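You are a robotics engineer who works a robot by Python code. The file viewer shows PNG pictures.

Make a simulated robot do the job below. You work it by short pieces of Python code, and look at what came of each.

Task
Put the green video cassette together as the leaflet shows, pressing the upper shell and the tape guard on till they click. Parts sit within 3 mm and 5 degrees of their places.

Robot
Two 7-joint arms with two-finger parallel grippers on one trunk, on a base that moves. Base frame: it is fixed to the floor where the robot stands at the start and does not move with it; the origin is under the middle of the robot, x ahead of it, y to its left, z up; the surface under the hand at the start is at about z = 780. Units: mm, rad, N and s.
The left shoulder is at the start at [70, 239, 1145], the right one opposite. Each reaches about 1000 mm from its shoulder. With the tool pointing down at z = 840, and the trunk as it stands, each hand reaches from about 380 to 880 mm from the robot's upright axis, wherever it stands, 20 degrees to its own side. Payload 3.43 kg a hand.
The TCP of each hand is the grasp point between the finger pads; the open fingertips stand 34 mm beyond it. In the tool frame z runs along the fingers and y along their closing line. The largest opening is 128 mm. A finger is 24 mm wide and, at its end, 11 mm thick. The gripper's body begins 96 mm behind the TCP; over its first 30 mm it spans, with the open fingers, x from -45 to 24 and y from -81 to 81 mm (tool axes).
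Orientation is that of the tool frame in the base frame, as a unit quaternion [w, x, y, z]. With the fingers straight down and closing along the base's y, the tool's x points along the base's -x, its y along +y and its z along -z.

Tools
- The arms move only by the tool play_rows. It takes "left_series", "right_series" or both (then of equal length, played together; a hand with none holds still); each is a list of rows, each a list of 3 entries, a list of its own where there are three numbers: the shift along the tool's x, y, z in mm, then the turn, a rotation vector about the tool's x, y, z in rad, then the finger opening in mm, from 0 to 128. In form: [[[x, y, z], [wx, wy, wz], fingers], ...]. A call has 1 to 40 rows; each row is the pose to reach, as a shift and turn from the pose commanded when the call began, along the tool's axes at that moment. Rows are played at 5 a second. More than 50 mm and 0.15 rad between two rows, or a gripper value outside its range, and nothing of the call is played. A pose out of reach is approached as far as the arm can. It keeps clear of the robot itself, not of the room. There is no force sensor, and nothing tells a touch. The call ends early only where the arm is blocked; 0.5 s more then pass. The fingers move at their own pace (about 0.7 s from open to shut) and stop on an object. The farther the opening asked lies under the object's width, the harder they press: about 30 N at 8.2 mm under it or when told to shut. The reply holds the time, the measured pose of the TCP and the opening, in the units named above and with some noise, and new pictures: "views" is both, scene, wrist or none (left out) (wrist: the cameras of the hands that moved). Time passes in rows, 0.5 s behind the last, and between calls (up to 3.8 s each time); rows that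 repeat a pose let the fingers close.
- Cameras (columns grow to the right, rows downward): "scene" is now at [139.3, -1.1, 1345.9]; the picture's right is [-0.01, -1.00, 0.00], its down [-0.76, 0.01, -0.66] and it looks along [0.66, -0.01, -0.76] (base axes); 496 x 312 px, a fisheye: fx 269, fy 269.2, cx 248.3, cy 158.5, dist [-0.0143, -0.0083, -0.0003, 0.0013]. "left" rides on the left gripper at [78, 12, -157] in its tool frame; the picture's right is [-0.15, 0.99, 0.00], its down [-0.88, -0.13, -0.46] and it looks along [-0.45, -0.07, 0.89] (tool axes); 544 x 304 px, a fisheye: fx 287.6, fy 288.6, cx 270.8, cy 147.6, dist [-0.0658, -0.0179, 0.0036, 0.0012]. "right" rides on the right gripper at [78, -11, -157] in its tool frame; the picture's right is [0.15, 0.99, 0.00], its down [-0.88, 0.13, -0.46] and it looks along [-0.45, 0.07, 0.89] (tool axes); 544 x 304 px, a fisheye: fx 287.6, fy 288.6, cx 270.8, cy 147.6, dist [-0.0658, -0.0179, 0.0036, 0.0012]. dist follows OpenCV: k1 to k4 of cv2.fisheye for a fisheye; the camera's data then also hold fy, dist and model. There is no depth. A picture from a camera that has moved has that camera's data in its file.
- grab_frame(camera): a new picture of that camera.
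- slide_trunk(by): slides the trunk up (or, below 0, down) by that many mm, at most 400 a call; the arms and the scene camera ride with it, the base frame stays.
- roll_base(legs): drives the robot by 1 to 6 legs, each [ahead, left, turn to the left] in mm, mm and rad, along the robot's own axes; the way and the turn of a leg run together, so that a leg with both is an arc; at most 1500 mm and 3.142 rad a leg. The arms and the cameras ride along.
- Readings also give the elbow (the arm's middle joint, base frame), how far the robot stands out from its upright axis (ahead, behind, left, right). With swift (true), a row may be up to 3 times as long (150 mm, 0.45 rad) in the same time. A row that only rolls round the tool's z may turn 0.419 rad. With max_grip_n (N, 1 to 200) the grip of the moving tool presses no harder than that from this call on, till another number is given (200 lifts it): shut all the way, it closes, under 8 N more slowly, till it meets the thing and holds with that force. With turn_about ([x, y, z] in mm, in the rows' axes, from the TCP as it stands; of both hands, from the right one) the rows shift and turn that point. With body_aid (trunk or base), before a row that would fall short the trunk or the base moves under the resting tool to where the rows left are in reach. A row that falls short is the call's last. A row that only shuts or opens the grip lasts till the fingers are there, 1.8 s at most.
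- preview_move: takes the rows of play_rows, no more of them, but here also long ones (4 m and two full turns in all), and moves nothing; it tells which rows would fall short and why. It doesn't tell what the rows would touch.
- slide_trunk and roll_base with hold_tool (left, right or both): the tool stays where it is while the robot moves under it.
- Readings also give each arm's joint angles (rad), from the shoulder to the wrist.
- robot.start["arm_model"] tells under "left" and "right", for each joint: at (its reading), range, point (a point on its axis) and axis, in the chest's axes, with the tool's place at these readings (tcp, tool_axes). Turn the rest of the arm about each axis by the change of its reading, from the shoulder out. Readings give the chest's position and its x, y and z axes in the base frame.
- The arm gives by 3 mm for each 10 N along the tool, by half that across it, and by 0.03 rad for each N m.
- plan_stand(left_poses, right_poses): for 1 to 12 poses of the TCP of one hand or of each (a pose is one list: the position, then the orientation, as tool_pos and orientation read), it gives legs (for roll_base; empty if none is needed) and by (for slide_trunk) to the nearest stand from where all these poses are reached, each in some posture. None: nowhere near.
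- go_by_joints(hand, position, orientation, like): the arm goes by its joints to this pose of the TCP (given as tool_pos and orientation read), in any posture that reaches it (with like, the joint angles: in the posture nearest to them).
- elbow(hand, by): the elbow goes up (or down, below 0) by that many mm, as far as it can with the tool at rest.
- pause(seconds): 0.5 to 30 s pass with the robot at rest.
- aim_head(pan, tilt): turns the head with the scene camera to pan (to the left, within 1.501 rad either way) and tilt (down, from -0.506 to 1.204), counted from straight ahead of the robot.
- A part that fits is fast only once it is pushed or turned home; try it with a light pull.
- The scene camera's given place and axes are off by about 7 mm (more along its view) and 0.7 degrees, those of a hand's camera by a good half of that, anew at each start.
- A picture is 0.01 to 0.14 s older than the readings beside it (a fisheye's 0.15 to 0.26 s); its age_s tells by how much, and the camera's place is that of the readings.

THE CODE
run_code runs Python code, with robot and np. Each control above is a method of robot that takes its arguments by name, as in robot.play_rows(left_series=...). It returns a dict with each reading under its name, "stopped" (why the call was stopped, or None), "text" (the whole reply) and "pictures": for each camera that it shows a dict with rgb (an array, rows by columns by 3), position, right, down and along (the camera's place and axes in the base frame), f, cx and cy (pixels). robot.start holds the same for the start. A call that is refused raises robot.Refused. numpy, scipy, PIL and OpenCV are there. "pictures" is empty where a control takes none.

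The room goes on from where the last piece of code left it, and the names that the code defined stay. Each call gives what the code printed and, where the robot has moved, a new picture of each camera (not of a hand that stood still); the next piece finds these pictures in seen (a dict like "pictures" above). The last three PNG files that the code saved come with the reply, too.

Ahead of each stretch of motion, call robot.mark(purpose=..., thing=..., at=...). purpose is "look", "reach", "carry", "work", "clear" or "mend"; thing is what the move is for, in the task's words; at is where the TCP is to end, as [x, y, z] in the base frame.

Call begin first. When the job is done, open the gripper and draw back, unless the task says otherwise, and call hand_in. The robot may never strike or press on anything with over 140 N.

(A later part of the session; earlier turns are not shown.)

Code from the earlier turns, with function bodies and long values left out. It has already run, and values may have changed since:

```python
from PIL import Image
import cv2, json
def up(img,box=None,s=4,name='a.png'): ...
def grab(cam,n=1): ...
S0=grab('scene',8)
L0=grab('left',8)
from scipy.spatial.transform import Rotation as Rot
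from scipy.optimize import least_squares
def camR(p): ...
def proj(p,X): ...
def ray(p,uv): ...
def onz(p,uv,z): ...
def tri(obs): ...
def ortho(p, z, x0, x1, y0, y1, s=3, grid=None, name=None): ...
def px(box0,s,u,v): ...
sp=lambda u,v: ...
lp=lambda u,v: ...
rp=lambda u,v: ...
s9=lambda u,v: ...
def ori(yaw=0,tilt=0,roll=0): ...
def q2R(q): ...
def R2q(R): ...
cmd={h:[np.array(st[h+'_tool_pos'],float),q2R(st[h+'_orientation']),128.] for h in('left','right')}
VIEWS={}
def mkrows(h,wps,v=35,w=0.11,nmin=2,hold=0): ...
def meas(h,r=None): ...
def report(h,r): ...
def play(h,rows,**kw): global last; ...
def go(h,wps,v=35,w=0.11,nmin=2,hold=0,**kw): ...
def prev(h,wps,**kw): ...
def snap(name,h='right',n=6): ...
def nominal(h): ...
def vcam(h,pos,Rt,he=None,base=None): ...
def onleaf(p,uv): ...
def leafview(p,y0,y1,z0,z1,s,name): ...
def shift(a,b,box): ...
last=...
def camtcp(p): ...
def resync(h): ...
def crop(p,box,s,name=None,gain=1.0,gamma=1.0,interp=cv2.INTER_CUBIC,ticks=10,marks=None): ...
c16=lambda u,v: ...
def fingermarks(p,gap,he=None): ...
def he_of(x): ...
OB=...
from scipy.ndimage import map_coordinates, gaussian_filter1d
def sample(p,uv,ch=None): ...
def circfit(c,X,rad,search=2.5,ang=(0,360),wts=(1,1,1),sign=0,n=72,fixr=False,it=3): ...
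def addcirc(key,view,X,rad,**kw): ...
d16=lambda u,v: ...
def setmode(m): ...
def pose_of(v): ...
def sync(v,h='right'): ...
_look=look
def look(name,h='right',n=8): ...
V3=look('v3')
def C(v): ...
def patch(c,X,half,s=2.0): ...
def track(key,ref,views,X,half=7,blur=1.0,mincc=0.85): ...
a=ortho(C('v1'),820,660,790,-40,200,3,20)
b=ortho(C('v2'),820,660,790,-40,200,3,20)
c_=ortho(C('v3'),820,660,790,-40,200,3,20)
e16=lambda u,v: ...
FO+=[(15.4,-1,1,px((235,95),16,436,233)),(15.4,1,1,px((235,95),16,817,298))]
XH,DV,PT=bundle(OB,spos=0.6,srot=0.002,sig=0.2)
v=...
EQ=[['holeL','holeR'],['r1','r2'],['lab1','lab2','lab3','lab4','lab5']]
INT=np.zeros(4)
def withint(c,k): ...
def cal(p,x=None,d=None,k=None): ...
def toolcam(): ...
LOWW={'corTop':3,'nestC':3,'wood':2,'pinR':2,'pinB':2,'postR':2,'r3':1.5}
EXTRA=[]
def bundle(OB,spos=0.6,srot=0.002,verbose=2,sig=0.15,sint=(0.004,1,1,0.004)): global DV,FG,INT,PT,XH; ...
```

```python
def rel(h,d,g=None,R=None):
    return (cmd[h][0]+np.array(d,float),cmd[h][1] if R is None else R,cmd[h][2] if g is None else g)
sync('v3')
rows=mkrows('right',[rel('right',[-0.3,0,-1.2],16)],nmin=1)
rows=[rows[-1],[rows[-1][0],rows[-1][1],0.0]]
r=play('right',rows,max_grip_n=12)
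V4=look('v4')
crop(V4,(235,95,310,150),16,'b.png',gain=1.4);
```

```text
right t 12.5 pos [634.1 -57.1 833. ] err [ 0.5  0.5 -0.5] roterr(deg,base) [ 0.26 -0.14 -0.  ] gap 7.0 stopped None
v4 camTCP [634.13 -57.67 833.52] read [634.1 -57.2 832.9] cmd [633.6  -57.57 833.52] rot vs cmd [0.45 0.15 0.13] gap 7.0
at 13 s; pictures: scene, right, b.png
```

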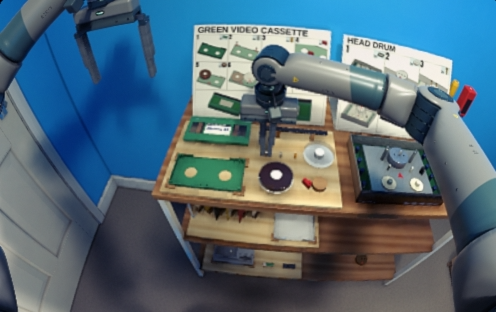

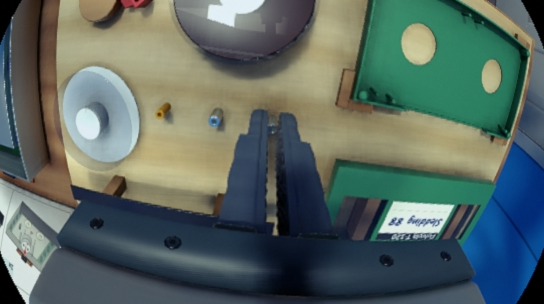

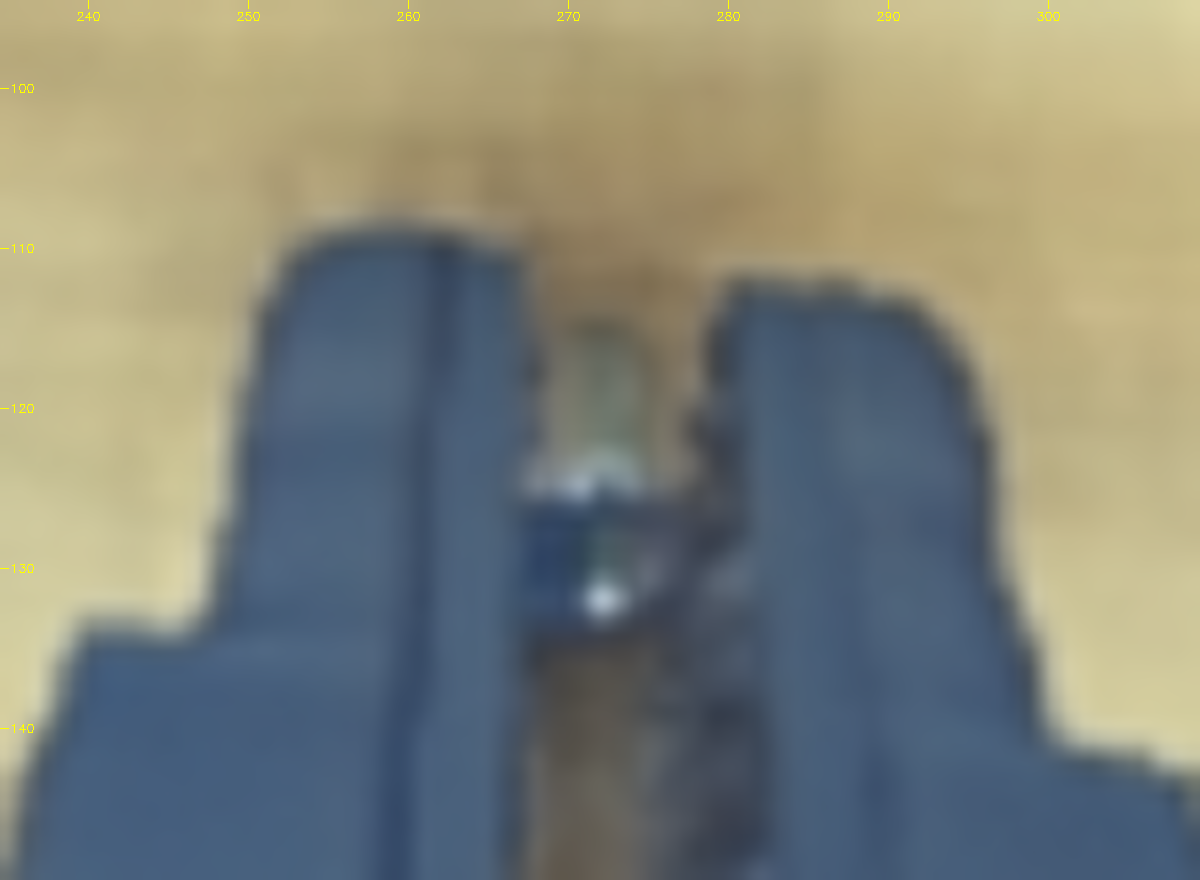

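```python
import io,contextlib
def quiet(f,*a,**k):
    with contextlib.redirect_stdout(io.StringIO()): return f(*a,**k)
def look(name,h='right',n=8):
    p=_look(name,h,n)
    if h=='right':
        t,Rt=camtcp(p); p['nom']=((t+p['tcp'])/2,Rot.from_matrix([Rt,p['Rt']]).mean().as_matrix())
    return p
setmode(3)
def inview(v,X,m=6):
    uv=proj(C(v),X); return m<uv[0]<543-m and m<uv[1]<225
def register(v,feats,ref='v1',verbose=1):
    for it in range(2):
        for k in feats:
            if not inview(v,PT[k],3): continue
            f=(lambda fn,*a,**kw: fn(*a,**kw)) if (it==1 and verbose>1) else quiet
            if k.startswith('hole'): f(addcirc,k,v,PT[k],16.1,wts=(1,0,0),sign=-1,search=4)
            elif k=='hubE': f(addcirc,k,v,PT[k],13.5,wts=(1,1,1),sign=-1,search=3)
            elif k=='hubF': f(addcirc,k,v,PT[k],13.5,wts=(1,1,1),sign=-1,search=3)
            elif k=='wood': f(addcirc,k,v,PT[k],20,search=2.5)
            elif k in('r1','r2'): f(addcirc,k,v,PT[k],4,wts=(-1,0,1),sign=-1,search=2)
            else:
                rv=TREF.get(k,(ref,7))
                uv=dict(OB[k])[rv[0]]; X=onz(C(rv[0]),uv,PT[k][2])
                f(track,k,rv[0],[v],X,half=rv[1])
        bundle(OB,verbose=verbose if it else 0)
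    print(v,'pose',pose_of(v)[0].round(2),'corr',DV[v][:3].round(2),np.degrees(DV[v][3:]).round(2),'rot vs cmd',np.degrees(Rot.from_matrix(pose_of(v)[1]@VIEWS[v]['cmd'][1].T).as_rotvec()).round(2),'res',{k:round(float(np.linalg.norm(proj(C(v),PT[k])-dict(OB[k])[v])),2) for k in OB if v in dict(OB[k]) and k in PT})
TREF={}
LAB=['lab1','lab2','lab3','lab4','lab5']
register('v4',['holeL','holeR','hubE','r2']+LAB)
t4,R4=pose_of('v4')
top=R4.T@(PT['r1']-t4); bot=R4.T@(PT['r1']-[0,0,15]-t4); print('roller in tool: top',top,'bottom',bot)
for uv in [(113,178),(104,222),(75,298)]: print('floor/wall',onz(S0,np.array(uv,float),0))
for uv in [(412,124),(470,175)]: print('floor/wall L',onz(L0,np.array(uv,float),0))
```

```text
he [-0.19  0.78  5.74] [0.05 0.05 0.2 ] fg [ 1.1  -0.73] int [-0.0001  0.2145 -0.2817 -0.0023] sd [0.73 0.62 1.04] [0.19 0.19 0.14] [0.0035 0.8688 0.8485 0.0028] cost 19.9
v4 pose [634.14 -57.62 833.02] corr [ 0.03 -0.19 -0.19] [-0.03  0.04 -0.03] rot vs cmd [0.38 0.1  0.03] res {'r2': 0.08, 'holeL': 0.02, 'hubE': 0.06, 'holeR': 0.03, 'lab1': 0.06, 'lab2': 0.12, 'lab3': 0.01, 'lab4': 0.08, 'lab5': 0.02}
roller in tool: top [ 0.5702  0.0409 27.9029] bottom [ 0.5017 -0.0143 42.9027]
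floor/wall [1145.2172  907.7072    0.    ]
floor/wall [805.7247 873.5914   0.    ]
floor/wall [296.9765 958.7745   0.    ]
floor/wall L [1148.961  924.641    0.   ]
floor/wall L [1572.588  1455.5048    0.    ]
at 13 s; pictures: none, as the robot has not moved
```

```python
def mk2(wl,wr,**kw):
    a=mkrows('left',wl,**kw); b=mkrows('right',wr,**kw); n=max(len(a),len(b)); kw['nmin']=n
    a=mkrows('left',wl,**kw); b=mkrows('right',wr,**kw); assert len(a)==len(b); return a,b
def play2(a,b,**kw):
    global last
    r=robot.play_rows(left_series=a,right_series=b,**kw); last=r
    for h,rows in(('left',a),('right',b)):
        p0,R0_,g0=cmd[h]; e=rows[-1]
        cmd[h]=[p0+R0_@np.array(e[0]),R0_@Rot.from_rotvec(e[1]).as_matrix(),e[2]]; report(h,r)
    if r['stopped']: print(r['text'])
    return r
sync('v4'); resync('left')
WL=[([605,335,1000],ori(-48,14),128),([590,310,865],ori(-97,30),128)]
WR=[([634,-56,858],ori(-7,0),0),([632,-10,872],ori(-7,0),0),([628,85,872],ori(-7,0),0)]
a,b=mk2(WL,WR)
print(len(a),robot.preview_move(left_series=a,right_series=b)['text'])
c=vcam('left',*WL[-1][:2]); print(c['position'],[proj(c,X).round() for X in([624,174,805],[604,13,805],[535,195,800],[515,10,800])])
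print(np.round([x[0] for x in b],1))
```

```text
21 left hand would fall short: row 10, 11, 12, 13, 14, 15, 16, 17, 18, 19, 20, 21 (row 10: joint 7 at its end (1 is at the shoulder); short by 13.0 mm and 0.105 rad; another posture of the arm reaches the last pose; with body_aid the robot looks for a place from which the rows are in reach)
[618.2825 453.3637 960.8087] [array([328., 159.]), array([322., 209.]), array([245., 161.]), array([269., 216.])]
[[  0.    0.1  -5.6]
 [  0.1   0.4 -12.3]
 [  0.3   0.8 -19. ]
 [  0.4   1.6 -24.5]
 [  0.9   4.  -28.2]
 [  2.   10.5 -31.8]
 [  3.6  20.2 -35. ]
 [  5.5  31.6 -37.4]
 [  7.4  43.1 -38.7]
 [  9.   52.9 -38.7]
 [ 10.6  62.6 -38.7]
 [ 12.2  72.3 -38.7]
 [ 13.8  81.8 -38.6]
 [ 15.4  91.2 -38.6]
 [ 16.8 100.2 -38.5]
 [ 18.3 108.8 -38.5]
 [ 19.6 116.8 -38.5]
 [ 20.8 124.1 -38.4]
 [ 21.9 130.7 -38.4]
 [ 22.8 136.3 -38.4]
 [ 23.6 141.  -38.4]]
at 13 s; pictures: scene
```

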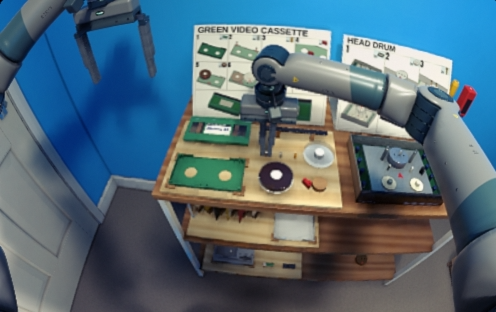

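```python
for WL in ([([610,335,1010],ori(-8,0,-20),70),([595,320,885],ori(-15,0,-52),10)],[([610,335,1010],ori(-15,0,-20),70),([600,320,880],ori(-25,5,-55),10)]):
    a,b=mk2(WL,WR)
    print(len(a),robot.preview_move(left_series=a,right_series=b)['text'])
    c=vcam('left',*WL[-1][:2]); print(c['position'],[proj(c,X).round() for X in([624,174,805],[604,13,805],[535,195,800],[515,10,800],WL[-1][0]+WL[-1][1]@[12,0,34])])
    Rl=WL[-1][1]; print('body corners',[(WL[-1][0]+Rl@[x,y,-96]).round() for x in(-45,24) for y in(-81,81)],'tip',WL[-1][0]+Rl@[0,0,34])
```

```text
11 every row is in reach
[552.8303 465.1942 972.594 ] [array([264., 138.]), array([209., 126.]), array([253.,  62.]), array([195.,  76.]), array([270., 109.])]
body corners [array([ 645.,  333., 1008.]), array([671., 430., 880.]), array([ 578.,  351., 1008.]), array([604., 447., 880.])] tip [588.0656 294.1206 864.0675]
13 left hand would fall short: row 11, 12, 13 (row 11: joint 6, 7 at its end (1 is at the shoulder); short by 14.0 mm and 0.07 rad; another posture of the arm reaches the last pose; with body_aid the robot looks for a place from which the rows are in reach)
[579.4413 477.152  953.5728] [array([279., 148.]), array([231., 145.]), array([256.,  73.]), array([210.,  98.]), array([270., 109.])]
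body corners [array([ 645.,  335., 1005.]), array([694., 414., 873.]), array([582., 364., 999.]), array([632., 443., 867.])] tip [589.77   294.04   860.5726]
at 13 s; pictures: scene
```

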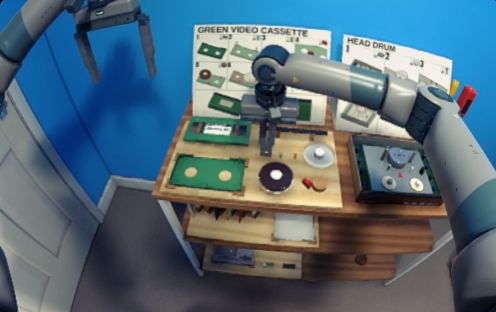

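```python
WL=[([612,335,1010],ori(-2,0,-20),70),([602,322,882],ori(-4,0,-53),10)]
c=vcam('left',*WL[-1][:2]); print(c['position'],[proj(c,X).round() for X in([624,174,805],[604,13,805],[535,195,800],[515,10,800],WL[-1][0]+WL[-1][1]@[12,0,34])])
a,b=mk2(WL,WR,nmin=14)
t=robot.preview_move(left_series=a,right_series=b)['text']; print(len(a),t)
if 'every row' in t:
    robot.mark(purpose='carry',thing='first steel guide roller',at=[624,174,840])
    r=play2(a,b)
    V5=look('v5'); L5=snap('l5','left',8)
    crop(V5,(235,95,310,150),12,'a.png',gain=1.4)
    crop(V5,(320,45,430,135),12,'b.png',gain=1.4)
    crop(L5,(170,0,330,130),8,'c.png',gain=1.2)
```

```text
[533.006  457.9856 967.3235] [array([253., 111.]), array([199.,  88.]), array([251.,  34.]), array([189.,  37.]), array([270., 109.])]
14 every row is in reach
left t 17.2 pos [602.1 320.8 883.7] err [ 0.1 -1.2  1.7] roterr(deg,base) [-0.14 -0.3   0.31] gap 10.0 stopped None
right t 17.2 pos [627.1  85.5 871.3] err [-0.9  0.5 -0.7] roterr(deg,base) [ 0.09 -0.35  0.  ] gap 7.0 stopped None
v5 camTCP [627.79  85.74 873.2 ] read [627.2  85.5 871.3] cmd [628.  85. 872.] rot vs cmd [ 0.24 -0.21  0.13] gap 7.0
at 18 s; pictures: scene, right, left, a.png, b.png, c.png
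```

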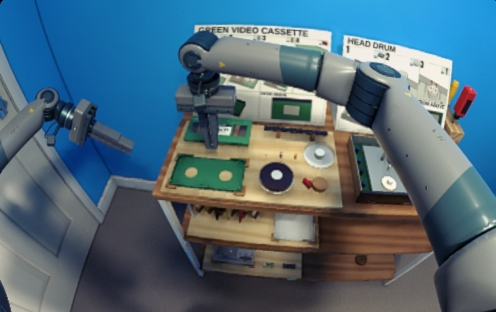

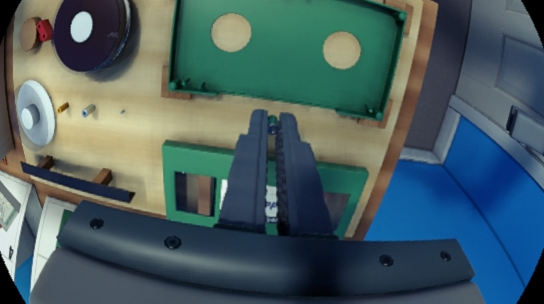

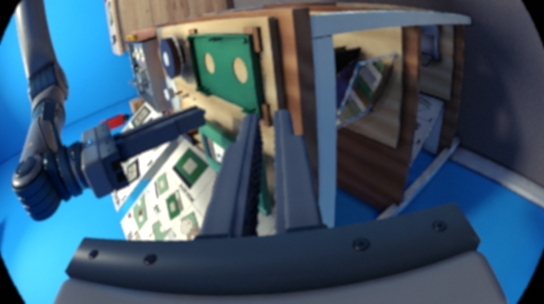

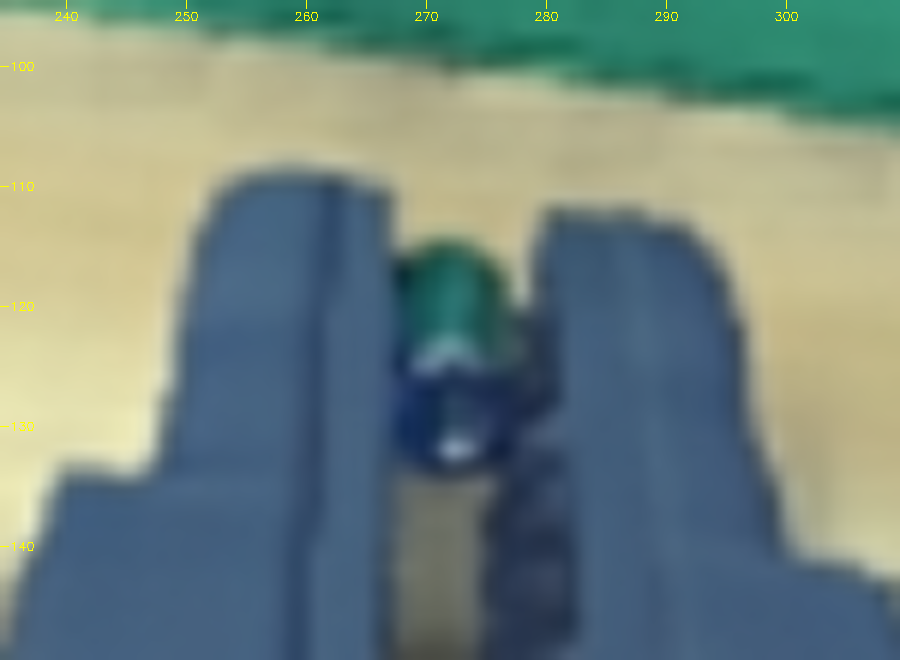

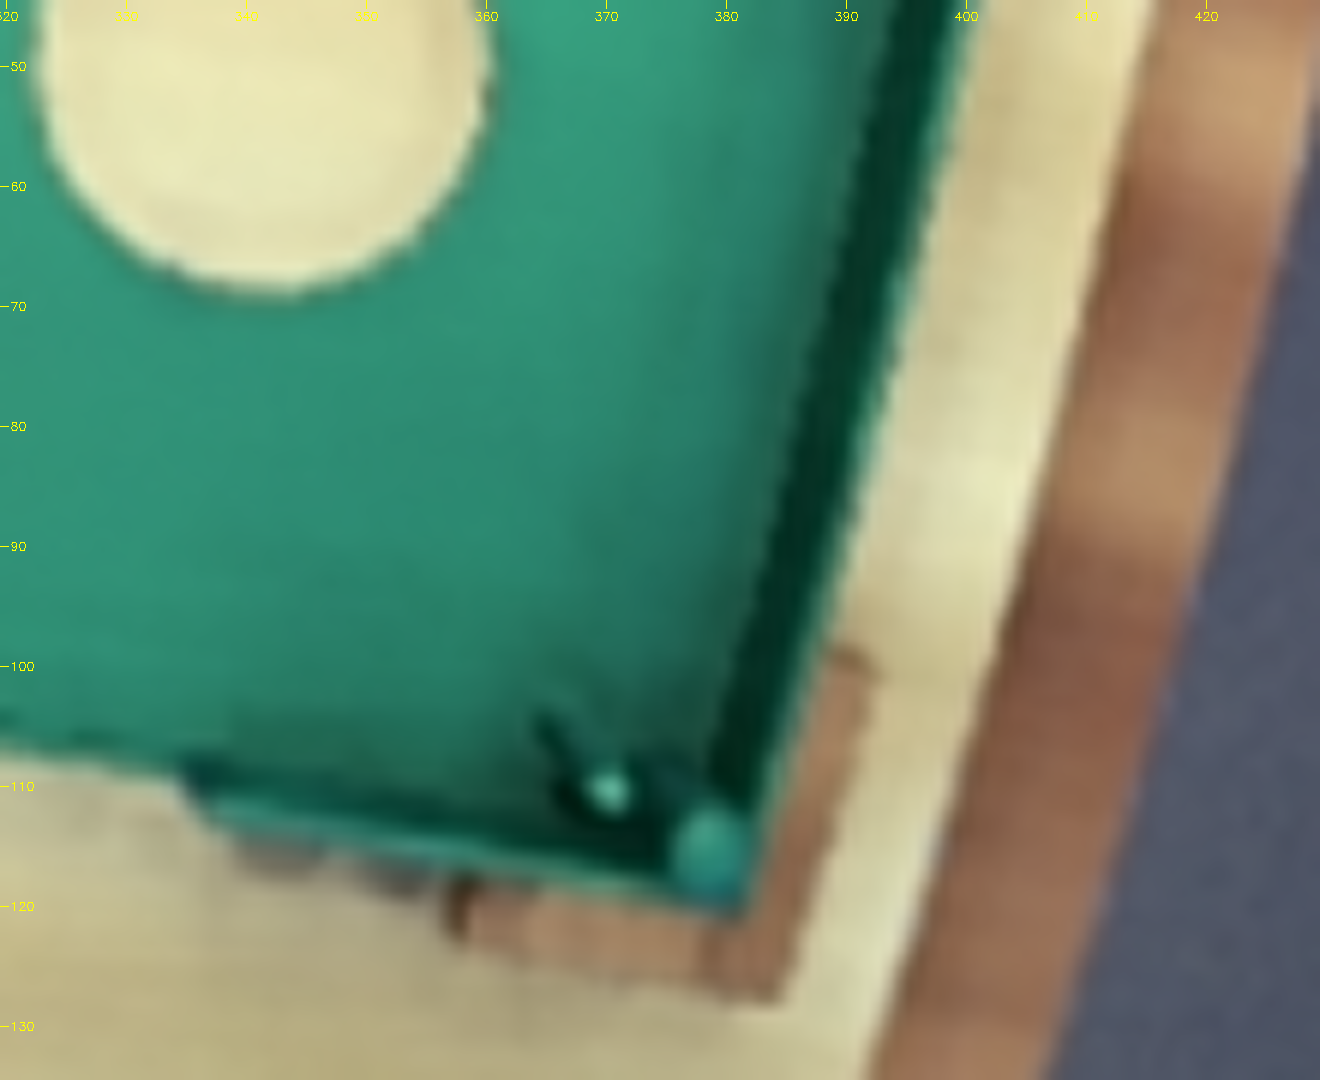

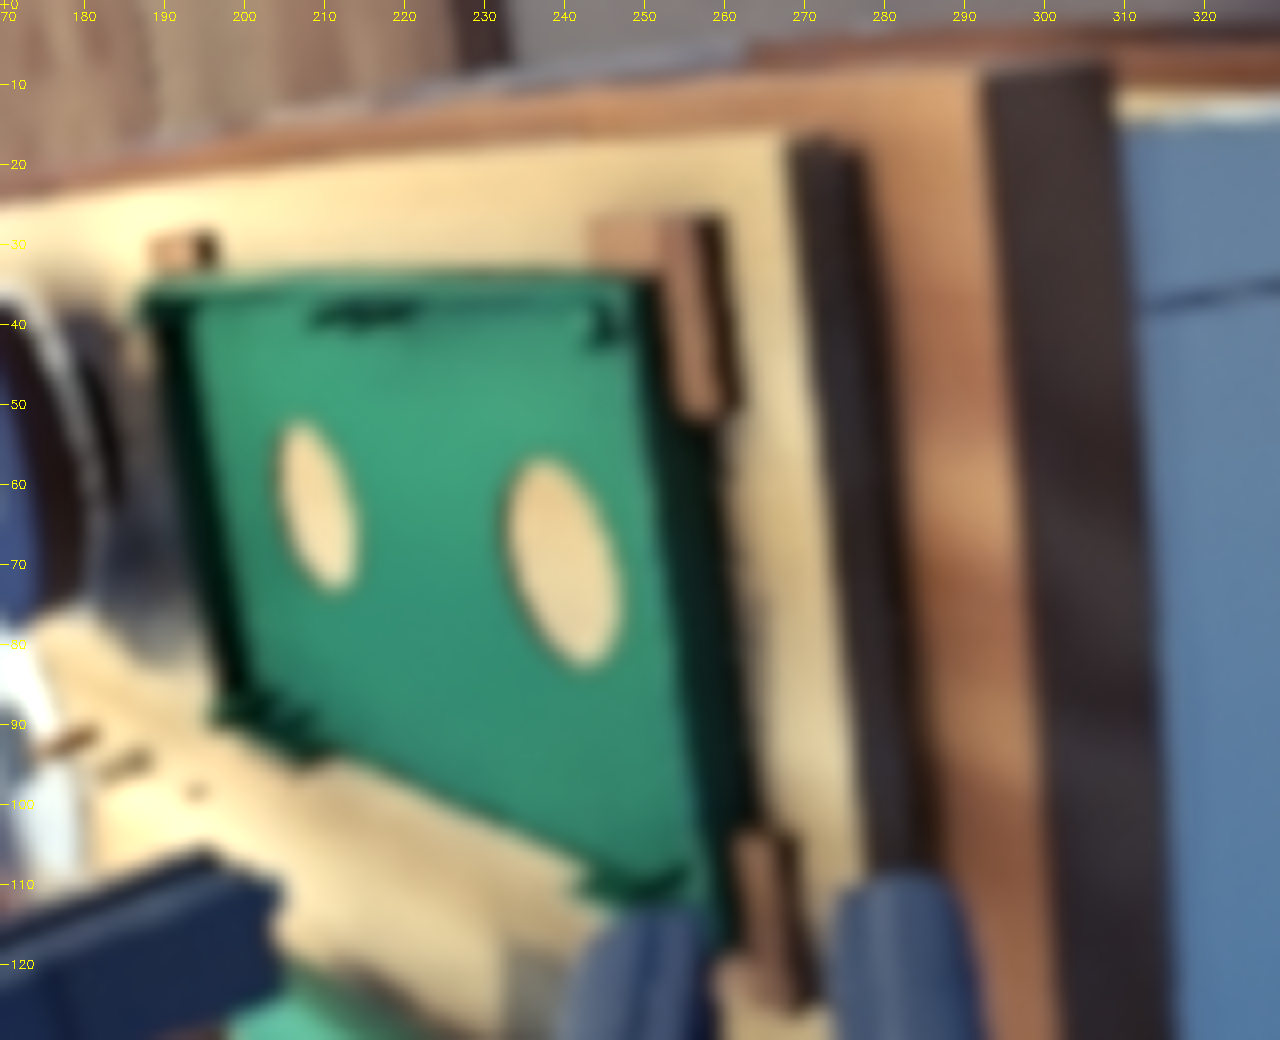

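```python
OB['r1']=[o for o in OB['r1']]
register('v5',['holeL','holeR','hubE','r2','wood'])
def montage(items,name,cols=3):
    H=max(i.shape[0] for i in items);W=max(i.shape[1] for i in items)
    rows=-(-len(items)//cols); M=np.zeros((rows*(H+4),cols*(W+4),3),np.uint8)
    for k,i in enumerate(items): M[(k//cols)*(H+4):(k//cols)*(H+4)+i.shape[0],(k%cols)*(W+4):(k%cols)*(W+4)+i.shape[1]]=i
    Image.fromarray(M).save(name)
def around(v,X,hw=14,hh=None,s=16,marks=None,**kw):
    c=C(v) if isinstance(v,str) else v; hh=hh or hw; u=np.round(proj(c,X)).astype(int); u0=int(np.clip(u[0]-hw,0,c['f32'].shape[1]-2*hw)); v0=int(np.clip(u[1]-hh,0,c['f32'].shape[0]-2*hh))
    im=crop(c,(u0,v0,u0+2*hw,v0+2*hh),s,ticks=kw.pop('ticks',5),marks=[proj(c,m) for m in marks] if marks is not None else None,**kw)
    if isinstance(v,str): cv2.putText(im,v,(im.shape[1]-60,im.shape[0]-8),0,.6,(255,255,255),1)
    return im
montage([around(v,[624,176,804],gain=1.6) for v in('v1','v2','v3','v4','v5')],'a.png')
montage([around(v,[606,17,804],hw=22,hh=14,s=15,gain=1.6) for v in('v1','v2','v3','v4','v5')],'b.png',2)
montage([around(v,[530,102,800],hw=22,hh=14,s=15,gain=1.6) for v in('r0','v2','v3','v4','v5')],'c.png',2)
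```

```text
he [-0.12  0.73  5.44] [0.06 0.   0.17] fg [ 1.11 -0.74] int [ 0.001   0.1598  0.0024 -0.0012] sd [0.71 0.49 0.98] [0.18 0.18 0.13] [0.0031 0.7363 0.7188 0.0021] cost 22.4
v5 pose [627.74  85.69 872.29] corr [0.24 0.07 0.04] [0.01 0.01 0.01] rot vs cmd [ 0.18 -0.27  0.08] res {'r2': 0.11, 'holeL': 0.06, 'hubE': 0.05, 'holeR': 0.08, 'wood': 0.06}
at 18 s; pictures: a.png, b.png, c.png
```

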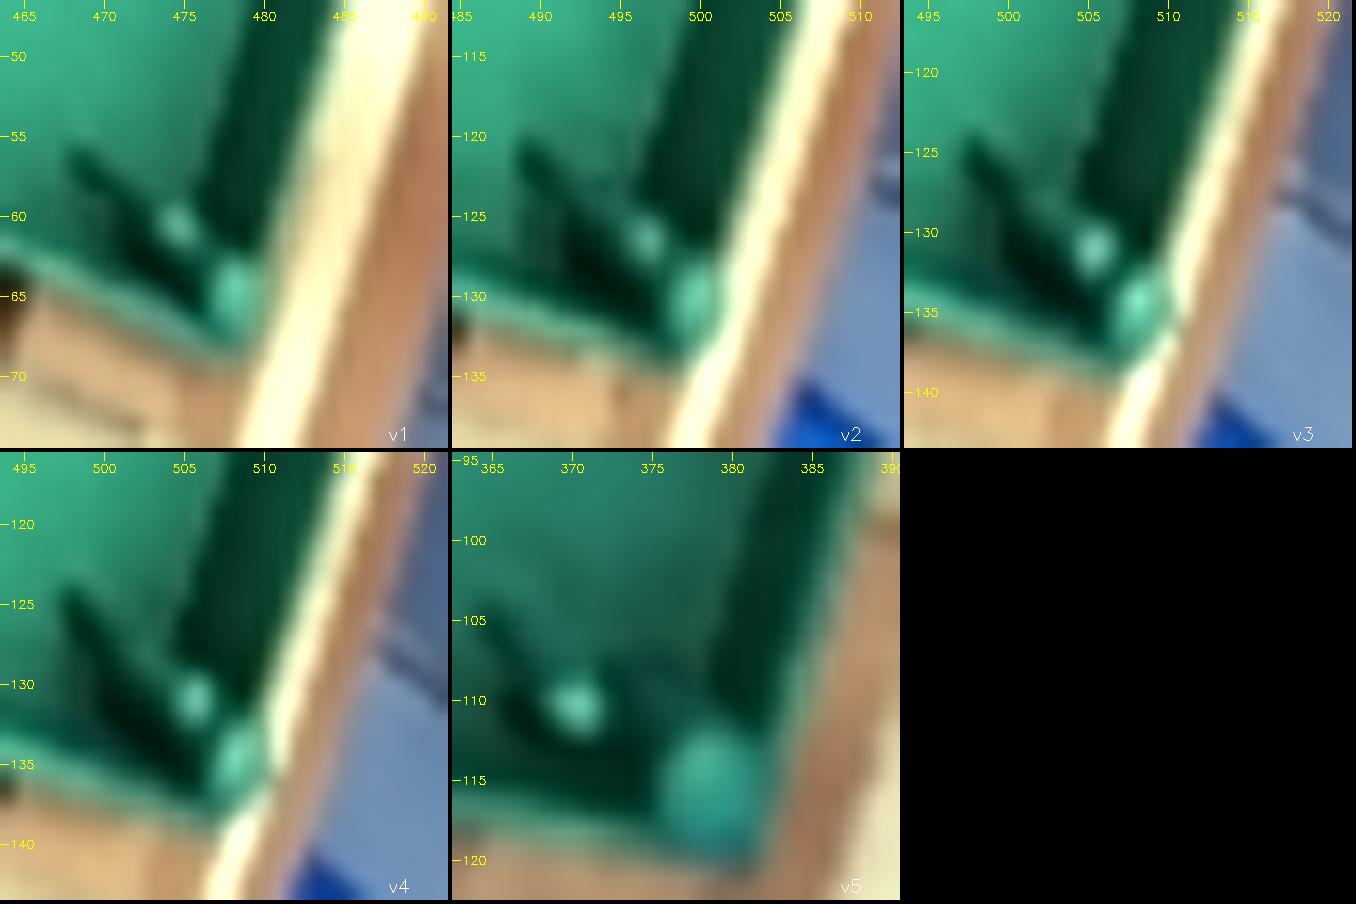

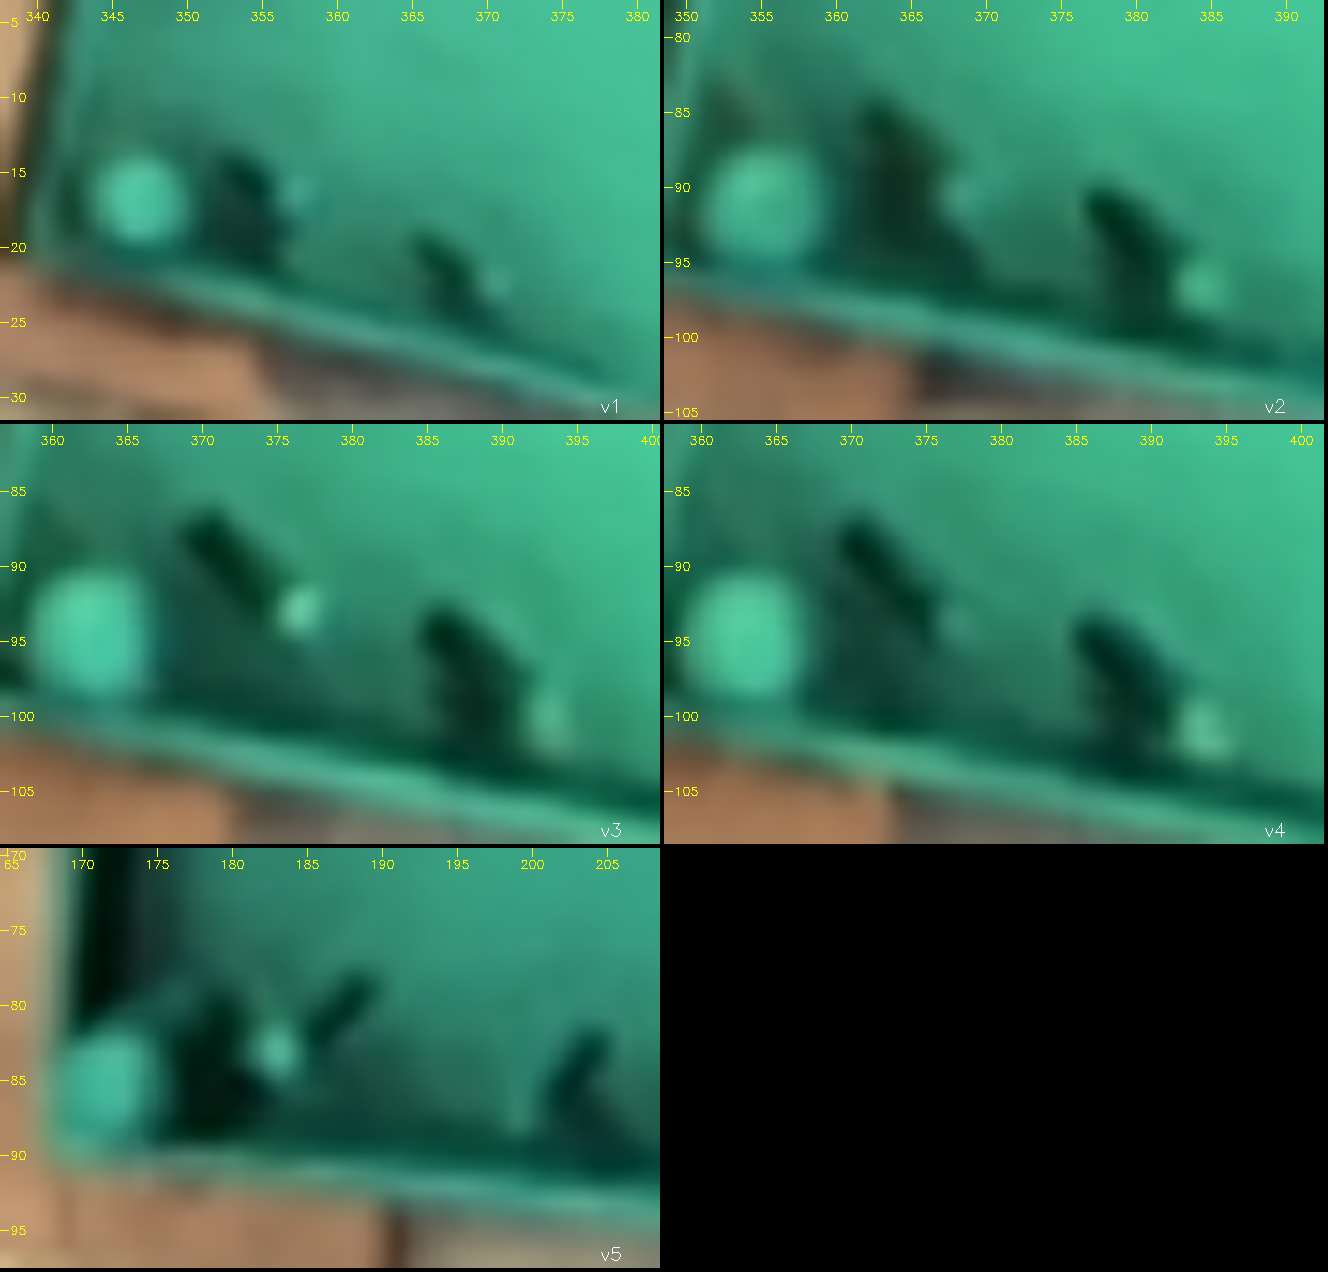

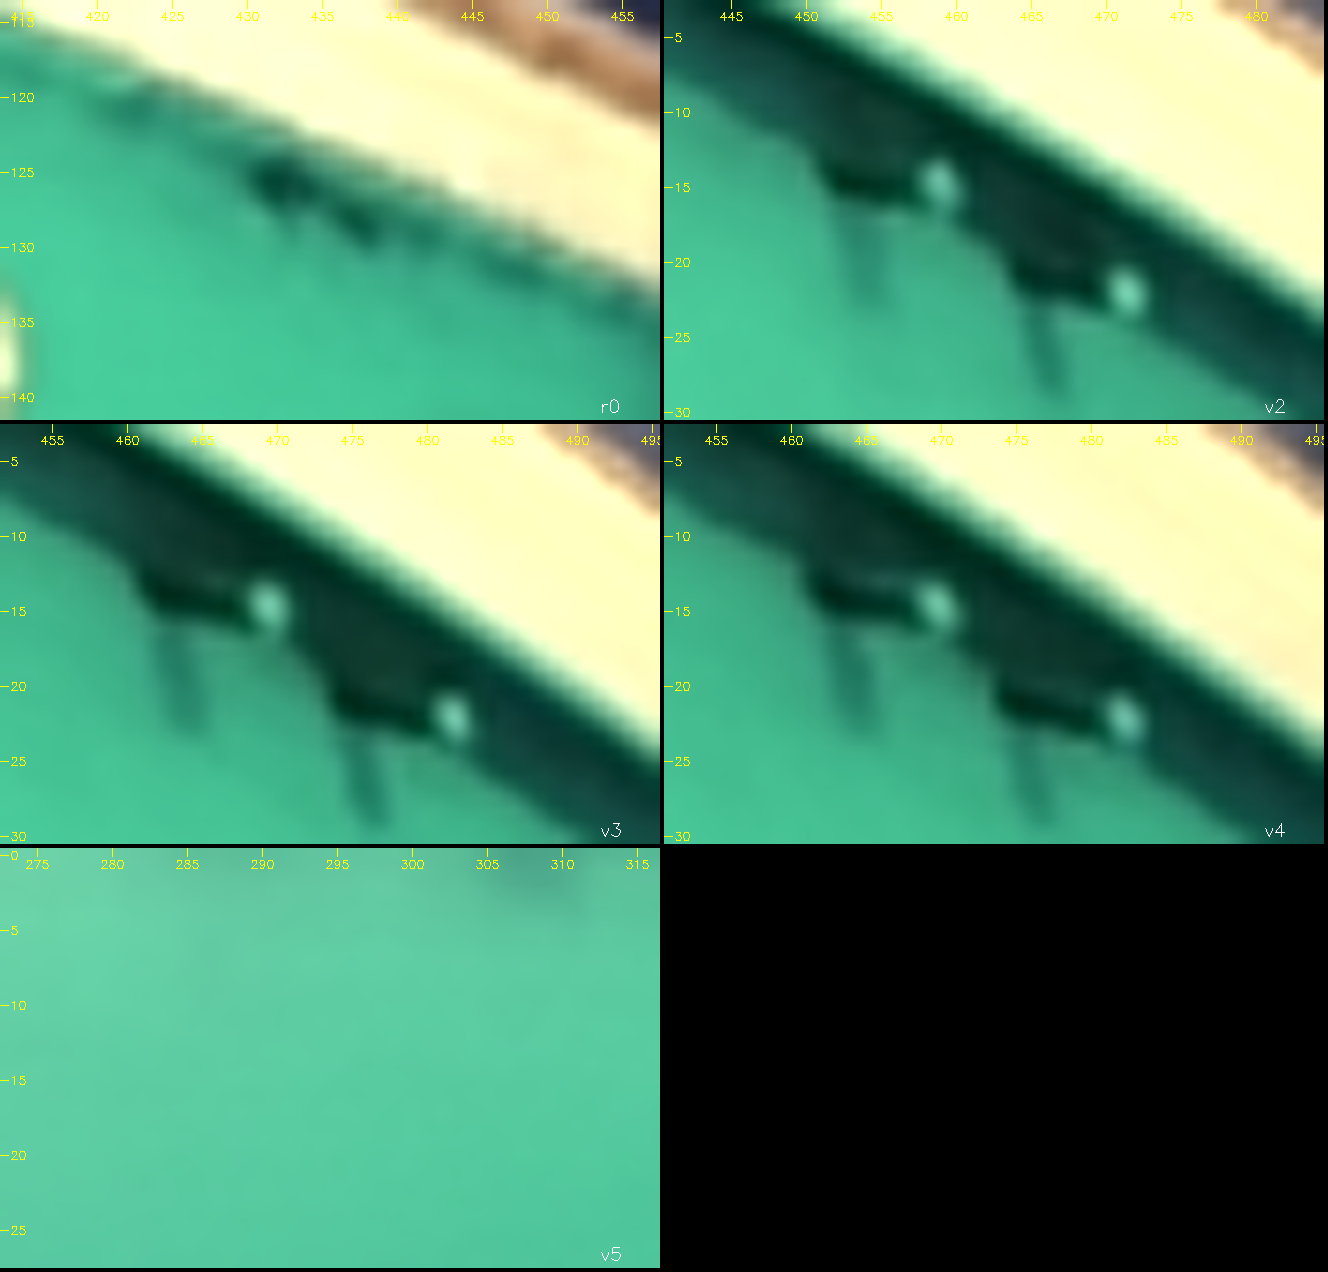

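```python
def blob(v,uv,sg=1.2,ch=1,sign=1):
    p=VIEWS[v]; im=sign*p['f32'][...,ch].astype(np.float64)
    from scipy.ndimage import gaussian_laplace
    L=-gaussian_laplace(im,sg)
    t=np.linspace(-1.5,1.5,61); U,V=np.meshgrid(uv[0]+t,uv[1]+t); s=map_coordinates(L,[V,U],order=3); i=np.unravel_index(s.argmax(),s.shape)
    return np.array([U[i],V[i]])
def setobs(k,d,sg=None,**kw):
    o=dict(OB.get(k,[]))
    for v,uv in d.items(): o[v]=blob(v,uv,sg,**kw) if sg else np.array(uv,float)
    OB[k]=list(o.items())
setobs('pinL',dict(v1=(474.6,60.6),v2=(496.7,126.4),v3=(505.4,131),v4=(505.6,131),v5=(370.3,110.3)),1.1)
setobs('postL',dict(v1=(478.1,65.2),v2=(499.6,130.8),v3=(508.3,135.2),v4=(508.4,135.2),v5=(378.7,115.7)))
setobs('pinR',dict(v1=(357.1,16.3),v2=(368.2,90.6),v3=(376.4,92.9),v4=(376.8,93.8),v5=(183,83.1)),1.1)
setobs('pinB',dict(v1=(370.6,22.4),v2=(384.3,96.6),v3=(393.1,100.3),v4=(393.5,101),v5=(199.1,87.5)))
setobs('postR',dict(v4=(363.1,94.8),v5=(171.4,85.7)))
setobs('lockR',dict(v2=(458.9,14.6),v3=(469.4,14.6),v4=(469.6,14.5)),1.1)
setobs('lockL',dict(v2=(471.3,22),v3=(481.7,22),v4=(482.1,22.2)),1.1)
for k in('lockR','lockL'): PT[k]=onz(C('v2'),OB[k][0][1],801)
LOWW.update(pinL=1.5,postL=2.5,lockR=1.5,lockL=1.5); del OB['corTop']
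EQ.append(['lockR','lockL']); EQ.append(['postL','postR']); EQ.append(['pinL','pinR'])
bundle(OB)
def shellframe():
    o=(PT['holeL']+PT['holeR'])/2; ey=PT['holeL']-PT['holeR']; ey[2]=0; ey/=np.linalg.norm(ey); ex=np.cross(ey,[0,0,1])
    return o,np.array([ex,ey,[0,0,1]])
o,M=shellframe(); print('yaw',np.degrees(np.arctan2(M[0,1],M[0,0])),o)
for k in('holeL','pinL','pinR','pinB','postL','postR','lockL','lockR','r2','r3'): print(k,(M@(PT[k]-o)).round(2))
```

```text
he [-0.12  0.68  5.48] [0.06 0.01 0.17] fg [ 1.11 -0.74] int [ 0.0009  0.0977 -0.0769 -0.0012] sd [0.7  0.48 0.98] [0.18 0.18 0.13] [0.003  0.7025 0.7116 0.002 ] cost 26.1
  r0 [-0.03  0.03 -0.02] [-0.03 -0.01  0.07] pose [ 479.56 -207.67 1065.11]
  v1 [ 0.04 -0.58 -0.09] [ 0.03 -0.   -0.04] pose [668.72 -61.57 928.41]
  v2 [-0.12  0.55  0.38] [ 0.    0.   -0.03] pose [631.71 -56.51 849.4 ]
  v3 [-0.05  0.17 -0.02] [ 0.   -0.02  0.07] pose [633.84 -57.52 834.77]
  v4 [-0.05 -0.23 -0.22] [-0.04  0.02 -0.03] pose [634.06 -57.66 832.99]
  v5 [0.23 0.03 0.02] [0.02 0.01 0.01] pose [627.73  85.65 872.27]
  r1 [633.04 -57.43 806.02] maxres [('r0', 0.36), ('v1', 0.3)]
  r2 [627.64 -96.89 806.03] maxres [('r0', 0.17), ('v5', 0.14)]
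  r3 [ 622.07 -136.71  806.47] maxres [('v2', 0.24), ('v1', 0.23)]
  holeL [577.62 142.94 790.25] maxres [('v5', 0.1), ('v2', 0.07)]
  hubE [ 627.3  -204.24  809.11] maxres [('r0', 0.21), ('v1', 0.09)]
  holeR [565.86  51.51 790.24] maxres [('r0', 0.16), ('v5', 0.1)]
  wood [ 527.89 -186.69  803.35] maxres [('r0', 0.41), ('v2', 0.21)]
  postR [606.31   3.7  805.6 ] maxres [('v5', 0.31), ('v1', 0.3)]
  pinR [604.68  13.88 805.83] maxres [('v2', 0.54), ('v3', 0.45)]
  pinB [608.66  27.57 805.97] maxres [('v4', 0.34), ('v1', 0.22)]
  nestC [616.92 -14.03 802.31] maxres [('v1', 0.12), ('v2', 0.1)]
  lab1 [698.71 114.66 813.75] maxres [('v4', 0.05), ('v1', 0.03)]
  lab2 [689.48  43.03 813.75] maxres [('v4', 0.14), ('v2', 0.09)]
  lab3 [711.97  52.38 813.75] maxres [('v1', 0.1), ('v2', 0.06)]
  lab4 [716.93  99.3  813.75] maxres [('v1', 0.13), ('v4', 0.09)]
  lab5 [712.98  74.78 813.75] maxres [('v2', 0.05), ('v3', 0.03)]
  pinL [624.58 169.18 805.83] maxres [('v3', 0.13), ('v2', 0.09)]
  postL [628.94 177.57 805.59] maxres [('v5', 0.3), ('v1', 0.21)]
  lockR [530.17  93.77 803.67] maxres [('v2', 0.14), ('v4', 0.08)]
  lockL [532.23 109.62 803.67] maxres [('v3', 0.1), ('v2', 0.08)]
yaw -7.328637257713954 [571.7434  97.2244 790.2474]
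holeL [ 0.   46.09  0.01]
pinL [43.22 78.1  15.58]
pinR [ 43.3  -78.46  15.58]
pinB [ 45.5  -64.38  15.72]
postL [46.48 86.99 15.34]
postR [ 46.21 -88.35  15.35]
lockL [-40.77   7.26  13.43]
lockR [-40.79  -8.73  13.43]
r2 [  80.21 -185.4    15.78]
r3 [  79.75 -225.6    16.22]
at 18 s; pictures: none, as the robot has not moved
```

```python
def circ3(X,r,n=40,R=np.eye(3)):
    a=np.linspace(0,2*np.pi,n); return np.array(X)+np.c_[r*np.cos(a),r*np.sin(a),0*a]@R.T
t4,R4=pose_of('v4'); top=R4.T@(PT['r1']-t4); ax=R4.T@[0,0,-1.]; print(top,ax)
tc=toolcam(); tc['f32']=V5['f32']
ims=[around(tc,top+7*ax,hw=12,hh=15,s=18,gain=1.6,marks=m) for m in (None,[circ3(top,4),circ3(top+16*ax,4)])]
ims+=[around('v2',PT['r1']-[0,0,8],hw=12,hh=15,s=18,gain=1.4,marks=[circ3(PT['r1'],4),circ3(PT['r1']-[0,0,16],4)])]
ims+=[around(v,PT['r2']-[0,0,8],hw=12,hh=15,s=18,gain=1.4,marks=[circ3(PT['r2'],4),circ3(PT['r2']-[0,0,16],4)]) for v in('v4','v5')]
ims+=[around('v4',PT['r3']-[0,0,8],hw=12,hh=15,s=18,gain=1.4,marks=[circ3(PT['r3'],3.5),circ3(PT['r3']-[0,0,16],3.5)])]
montage(ims,'a.png')
montage([around('v5',PT['r1']-[0,0,12],hw=12,hh=15,s=18,gain=1.4,marks=[PT['r1']-[0,0,16],PT['r1']-[0,0,12]]),around('v5',PT['pinL']-[0,0,7],hw=12,hh=15,s=18,gain=1.8,marks=[circ3(PT['pinL'],1.2),circ3(PT['pinL']-[0,0,14],1.2)]),around('v3',PT['pinR']-[0,0,7],hw=12,hh=15,s=18,gain=1.8,marks=[circ3(PT['pinR'],1.2),circ3(PT['pinR']-[0,0,14],1.2)])],'b.png')
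```

```text
[ 0.9315  0.0082 26.9715] [-0.0041 -0.0035  1.    ]
at 18 s; pictures: a.png, b.png
```

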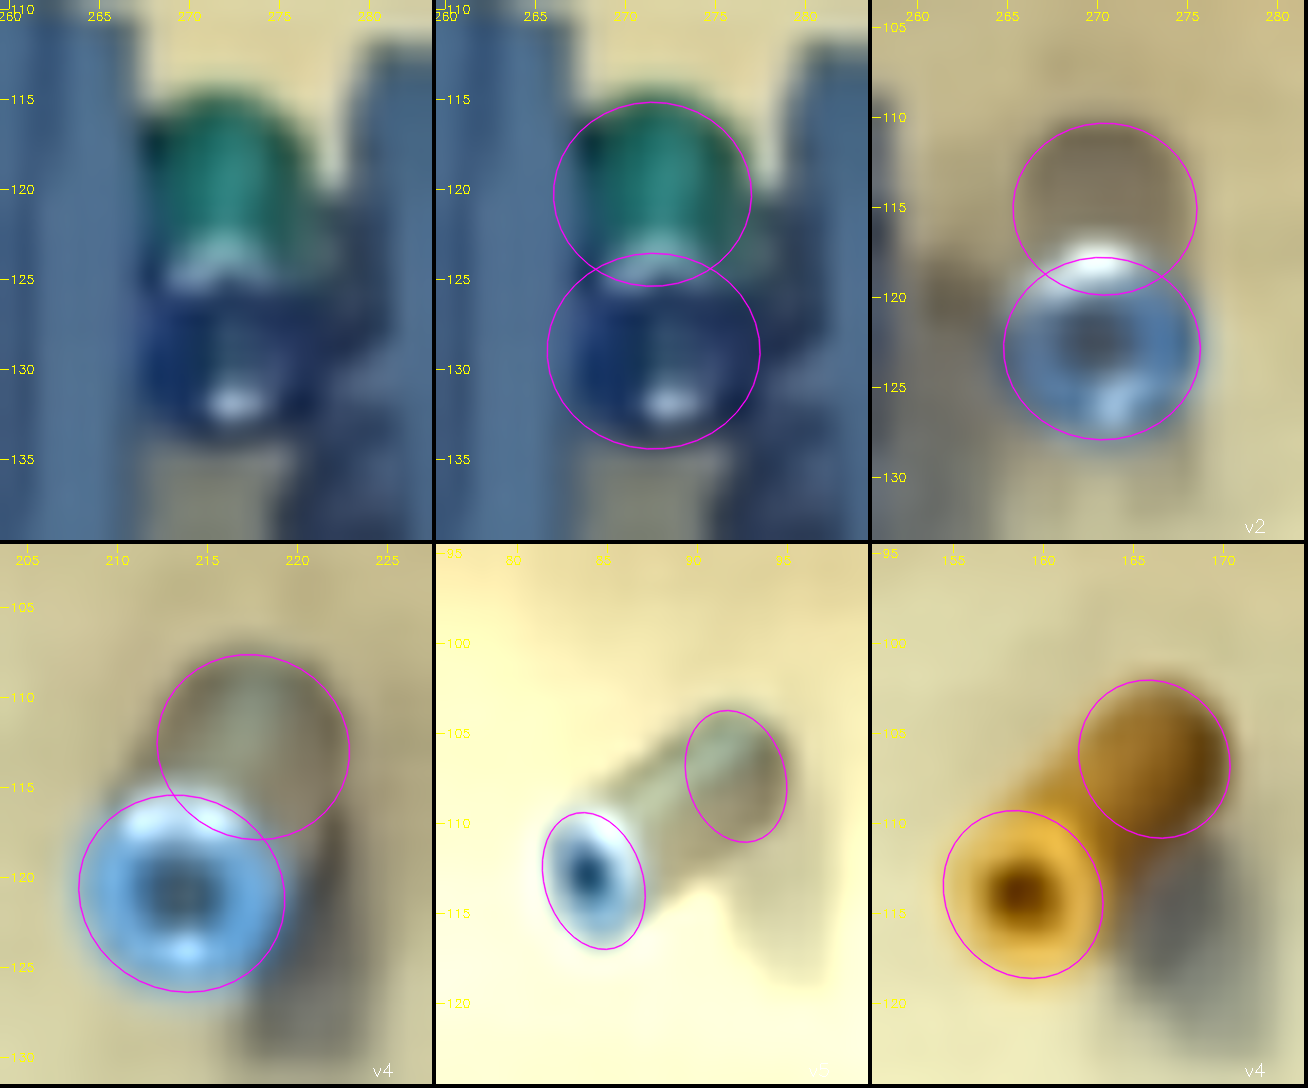

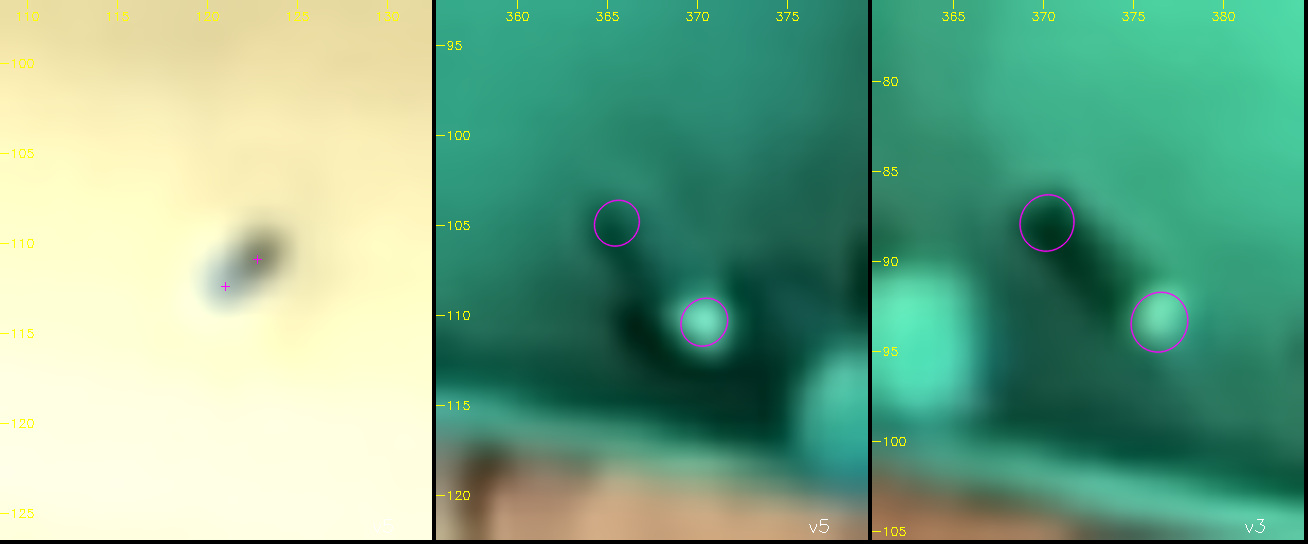

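```python
HELD=np.array([1.05,0.0,43.4])
RT=ori(-7.3,0)
def tcp_for(Xw,held,R): return np.array(Xw,float)-R@held
def held_at(v,held): t,R=pose_of(v); return t+R@held
sync('v5')
tg=tcp_for(PT['pinL']+[0,0,13],HELD,RT); print(tg)
r=go('right',[(tg+[0.5,-15,5],RT,0),(tg,RT,0)],v=25)
V6=look('v6'); print(last['right_joint angles'],last['right_elbow'])
register('v6',['holeL','holeR'])
print('roller bottom - pin',held_at('v6',HELD)-PT['pinL'])
crop(V6,(240,85,310,145),16,'a.png',gain=1.6,marks=[proj(C('v6'),PT[k]) for k in('pinL','postL')]);
```

```text
[625.6172 169.0432 862.2295]
right t 19.4 pos [624.6 168.9 859.2] err [-1.  -0.1 -3. ] roterr(deg,base) [-0.48 -0.31 -0.15] gap 7.0 stopped None
v6 camTCP [624.46 169.31 861.41] read [624.5 168.3 859.8] cmd [625.62 169.04 862.23] rot vs cmd [-0.3  -0.16 -0.05] gap 7.0
[1.447, -0.152, -1.508, 1.114, -1.726, 1.592, -1.751] [486.1, -143.4, 1096.2]
he [-0.06  0.6   5.36] [ 0.06 -0.    0.12] fg [ 1.12 -0.74] int [ 0.0014  0.0785 -0.0157 -0.0014] sd [0.7  0.4  0.97] [0.17 0.18 0.12] [0.003  0.6831 0.6387 0.0021] cost 26.7
v6 pose [624.97 169.02 860.64] corr [0.49 0.21 0.04] [ 0.01 -0.02  0.01] rot vs cmd [-0.32 -0.25 -0.09] res {'holeL': 0.02, 'holeR': 0.01}
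roller bottom - pin [-0.052   0.0891 11.0969]
at 20 s; pictures: scene, right, a.png
```

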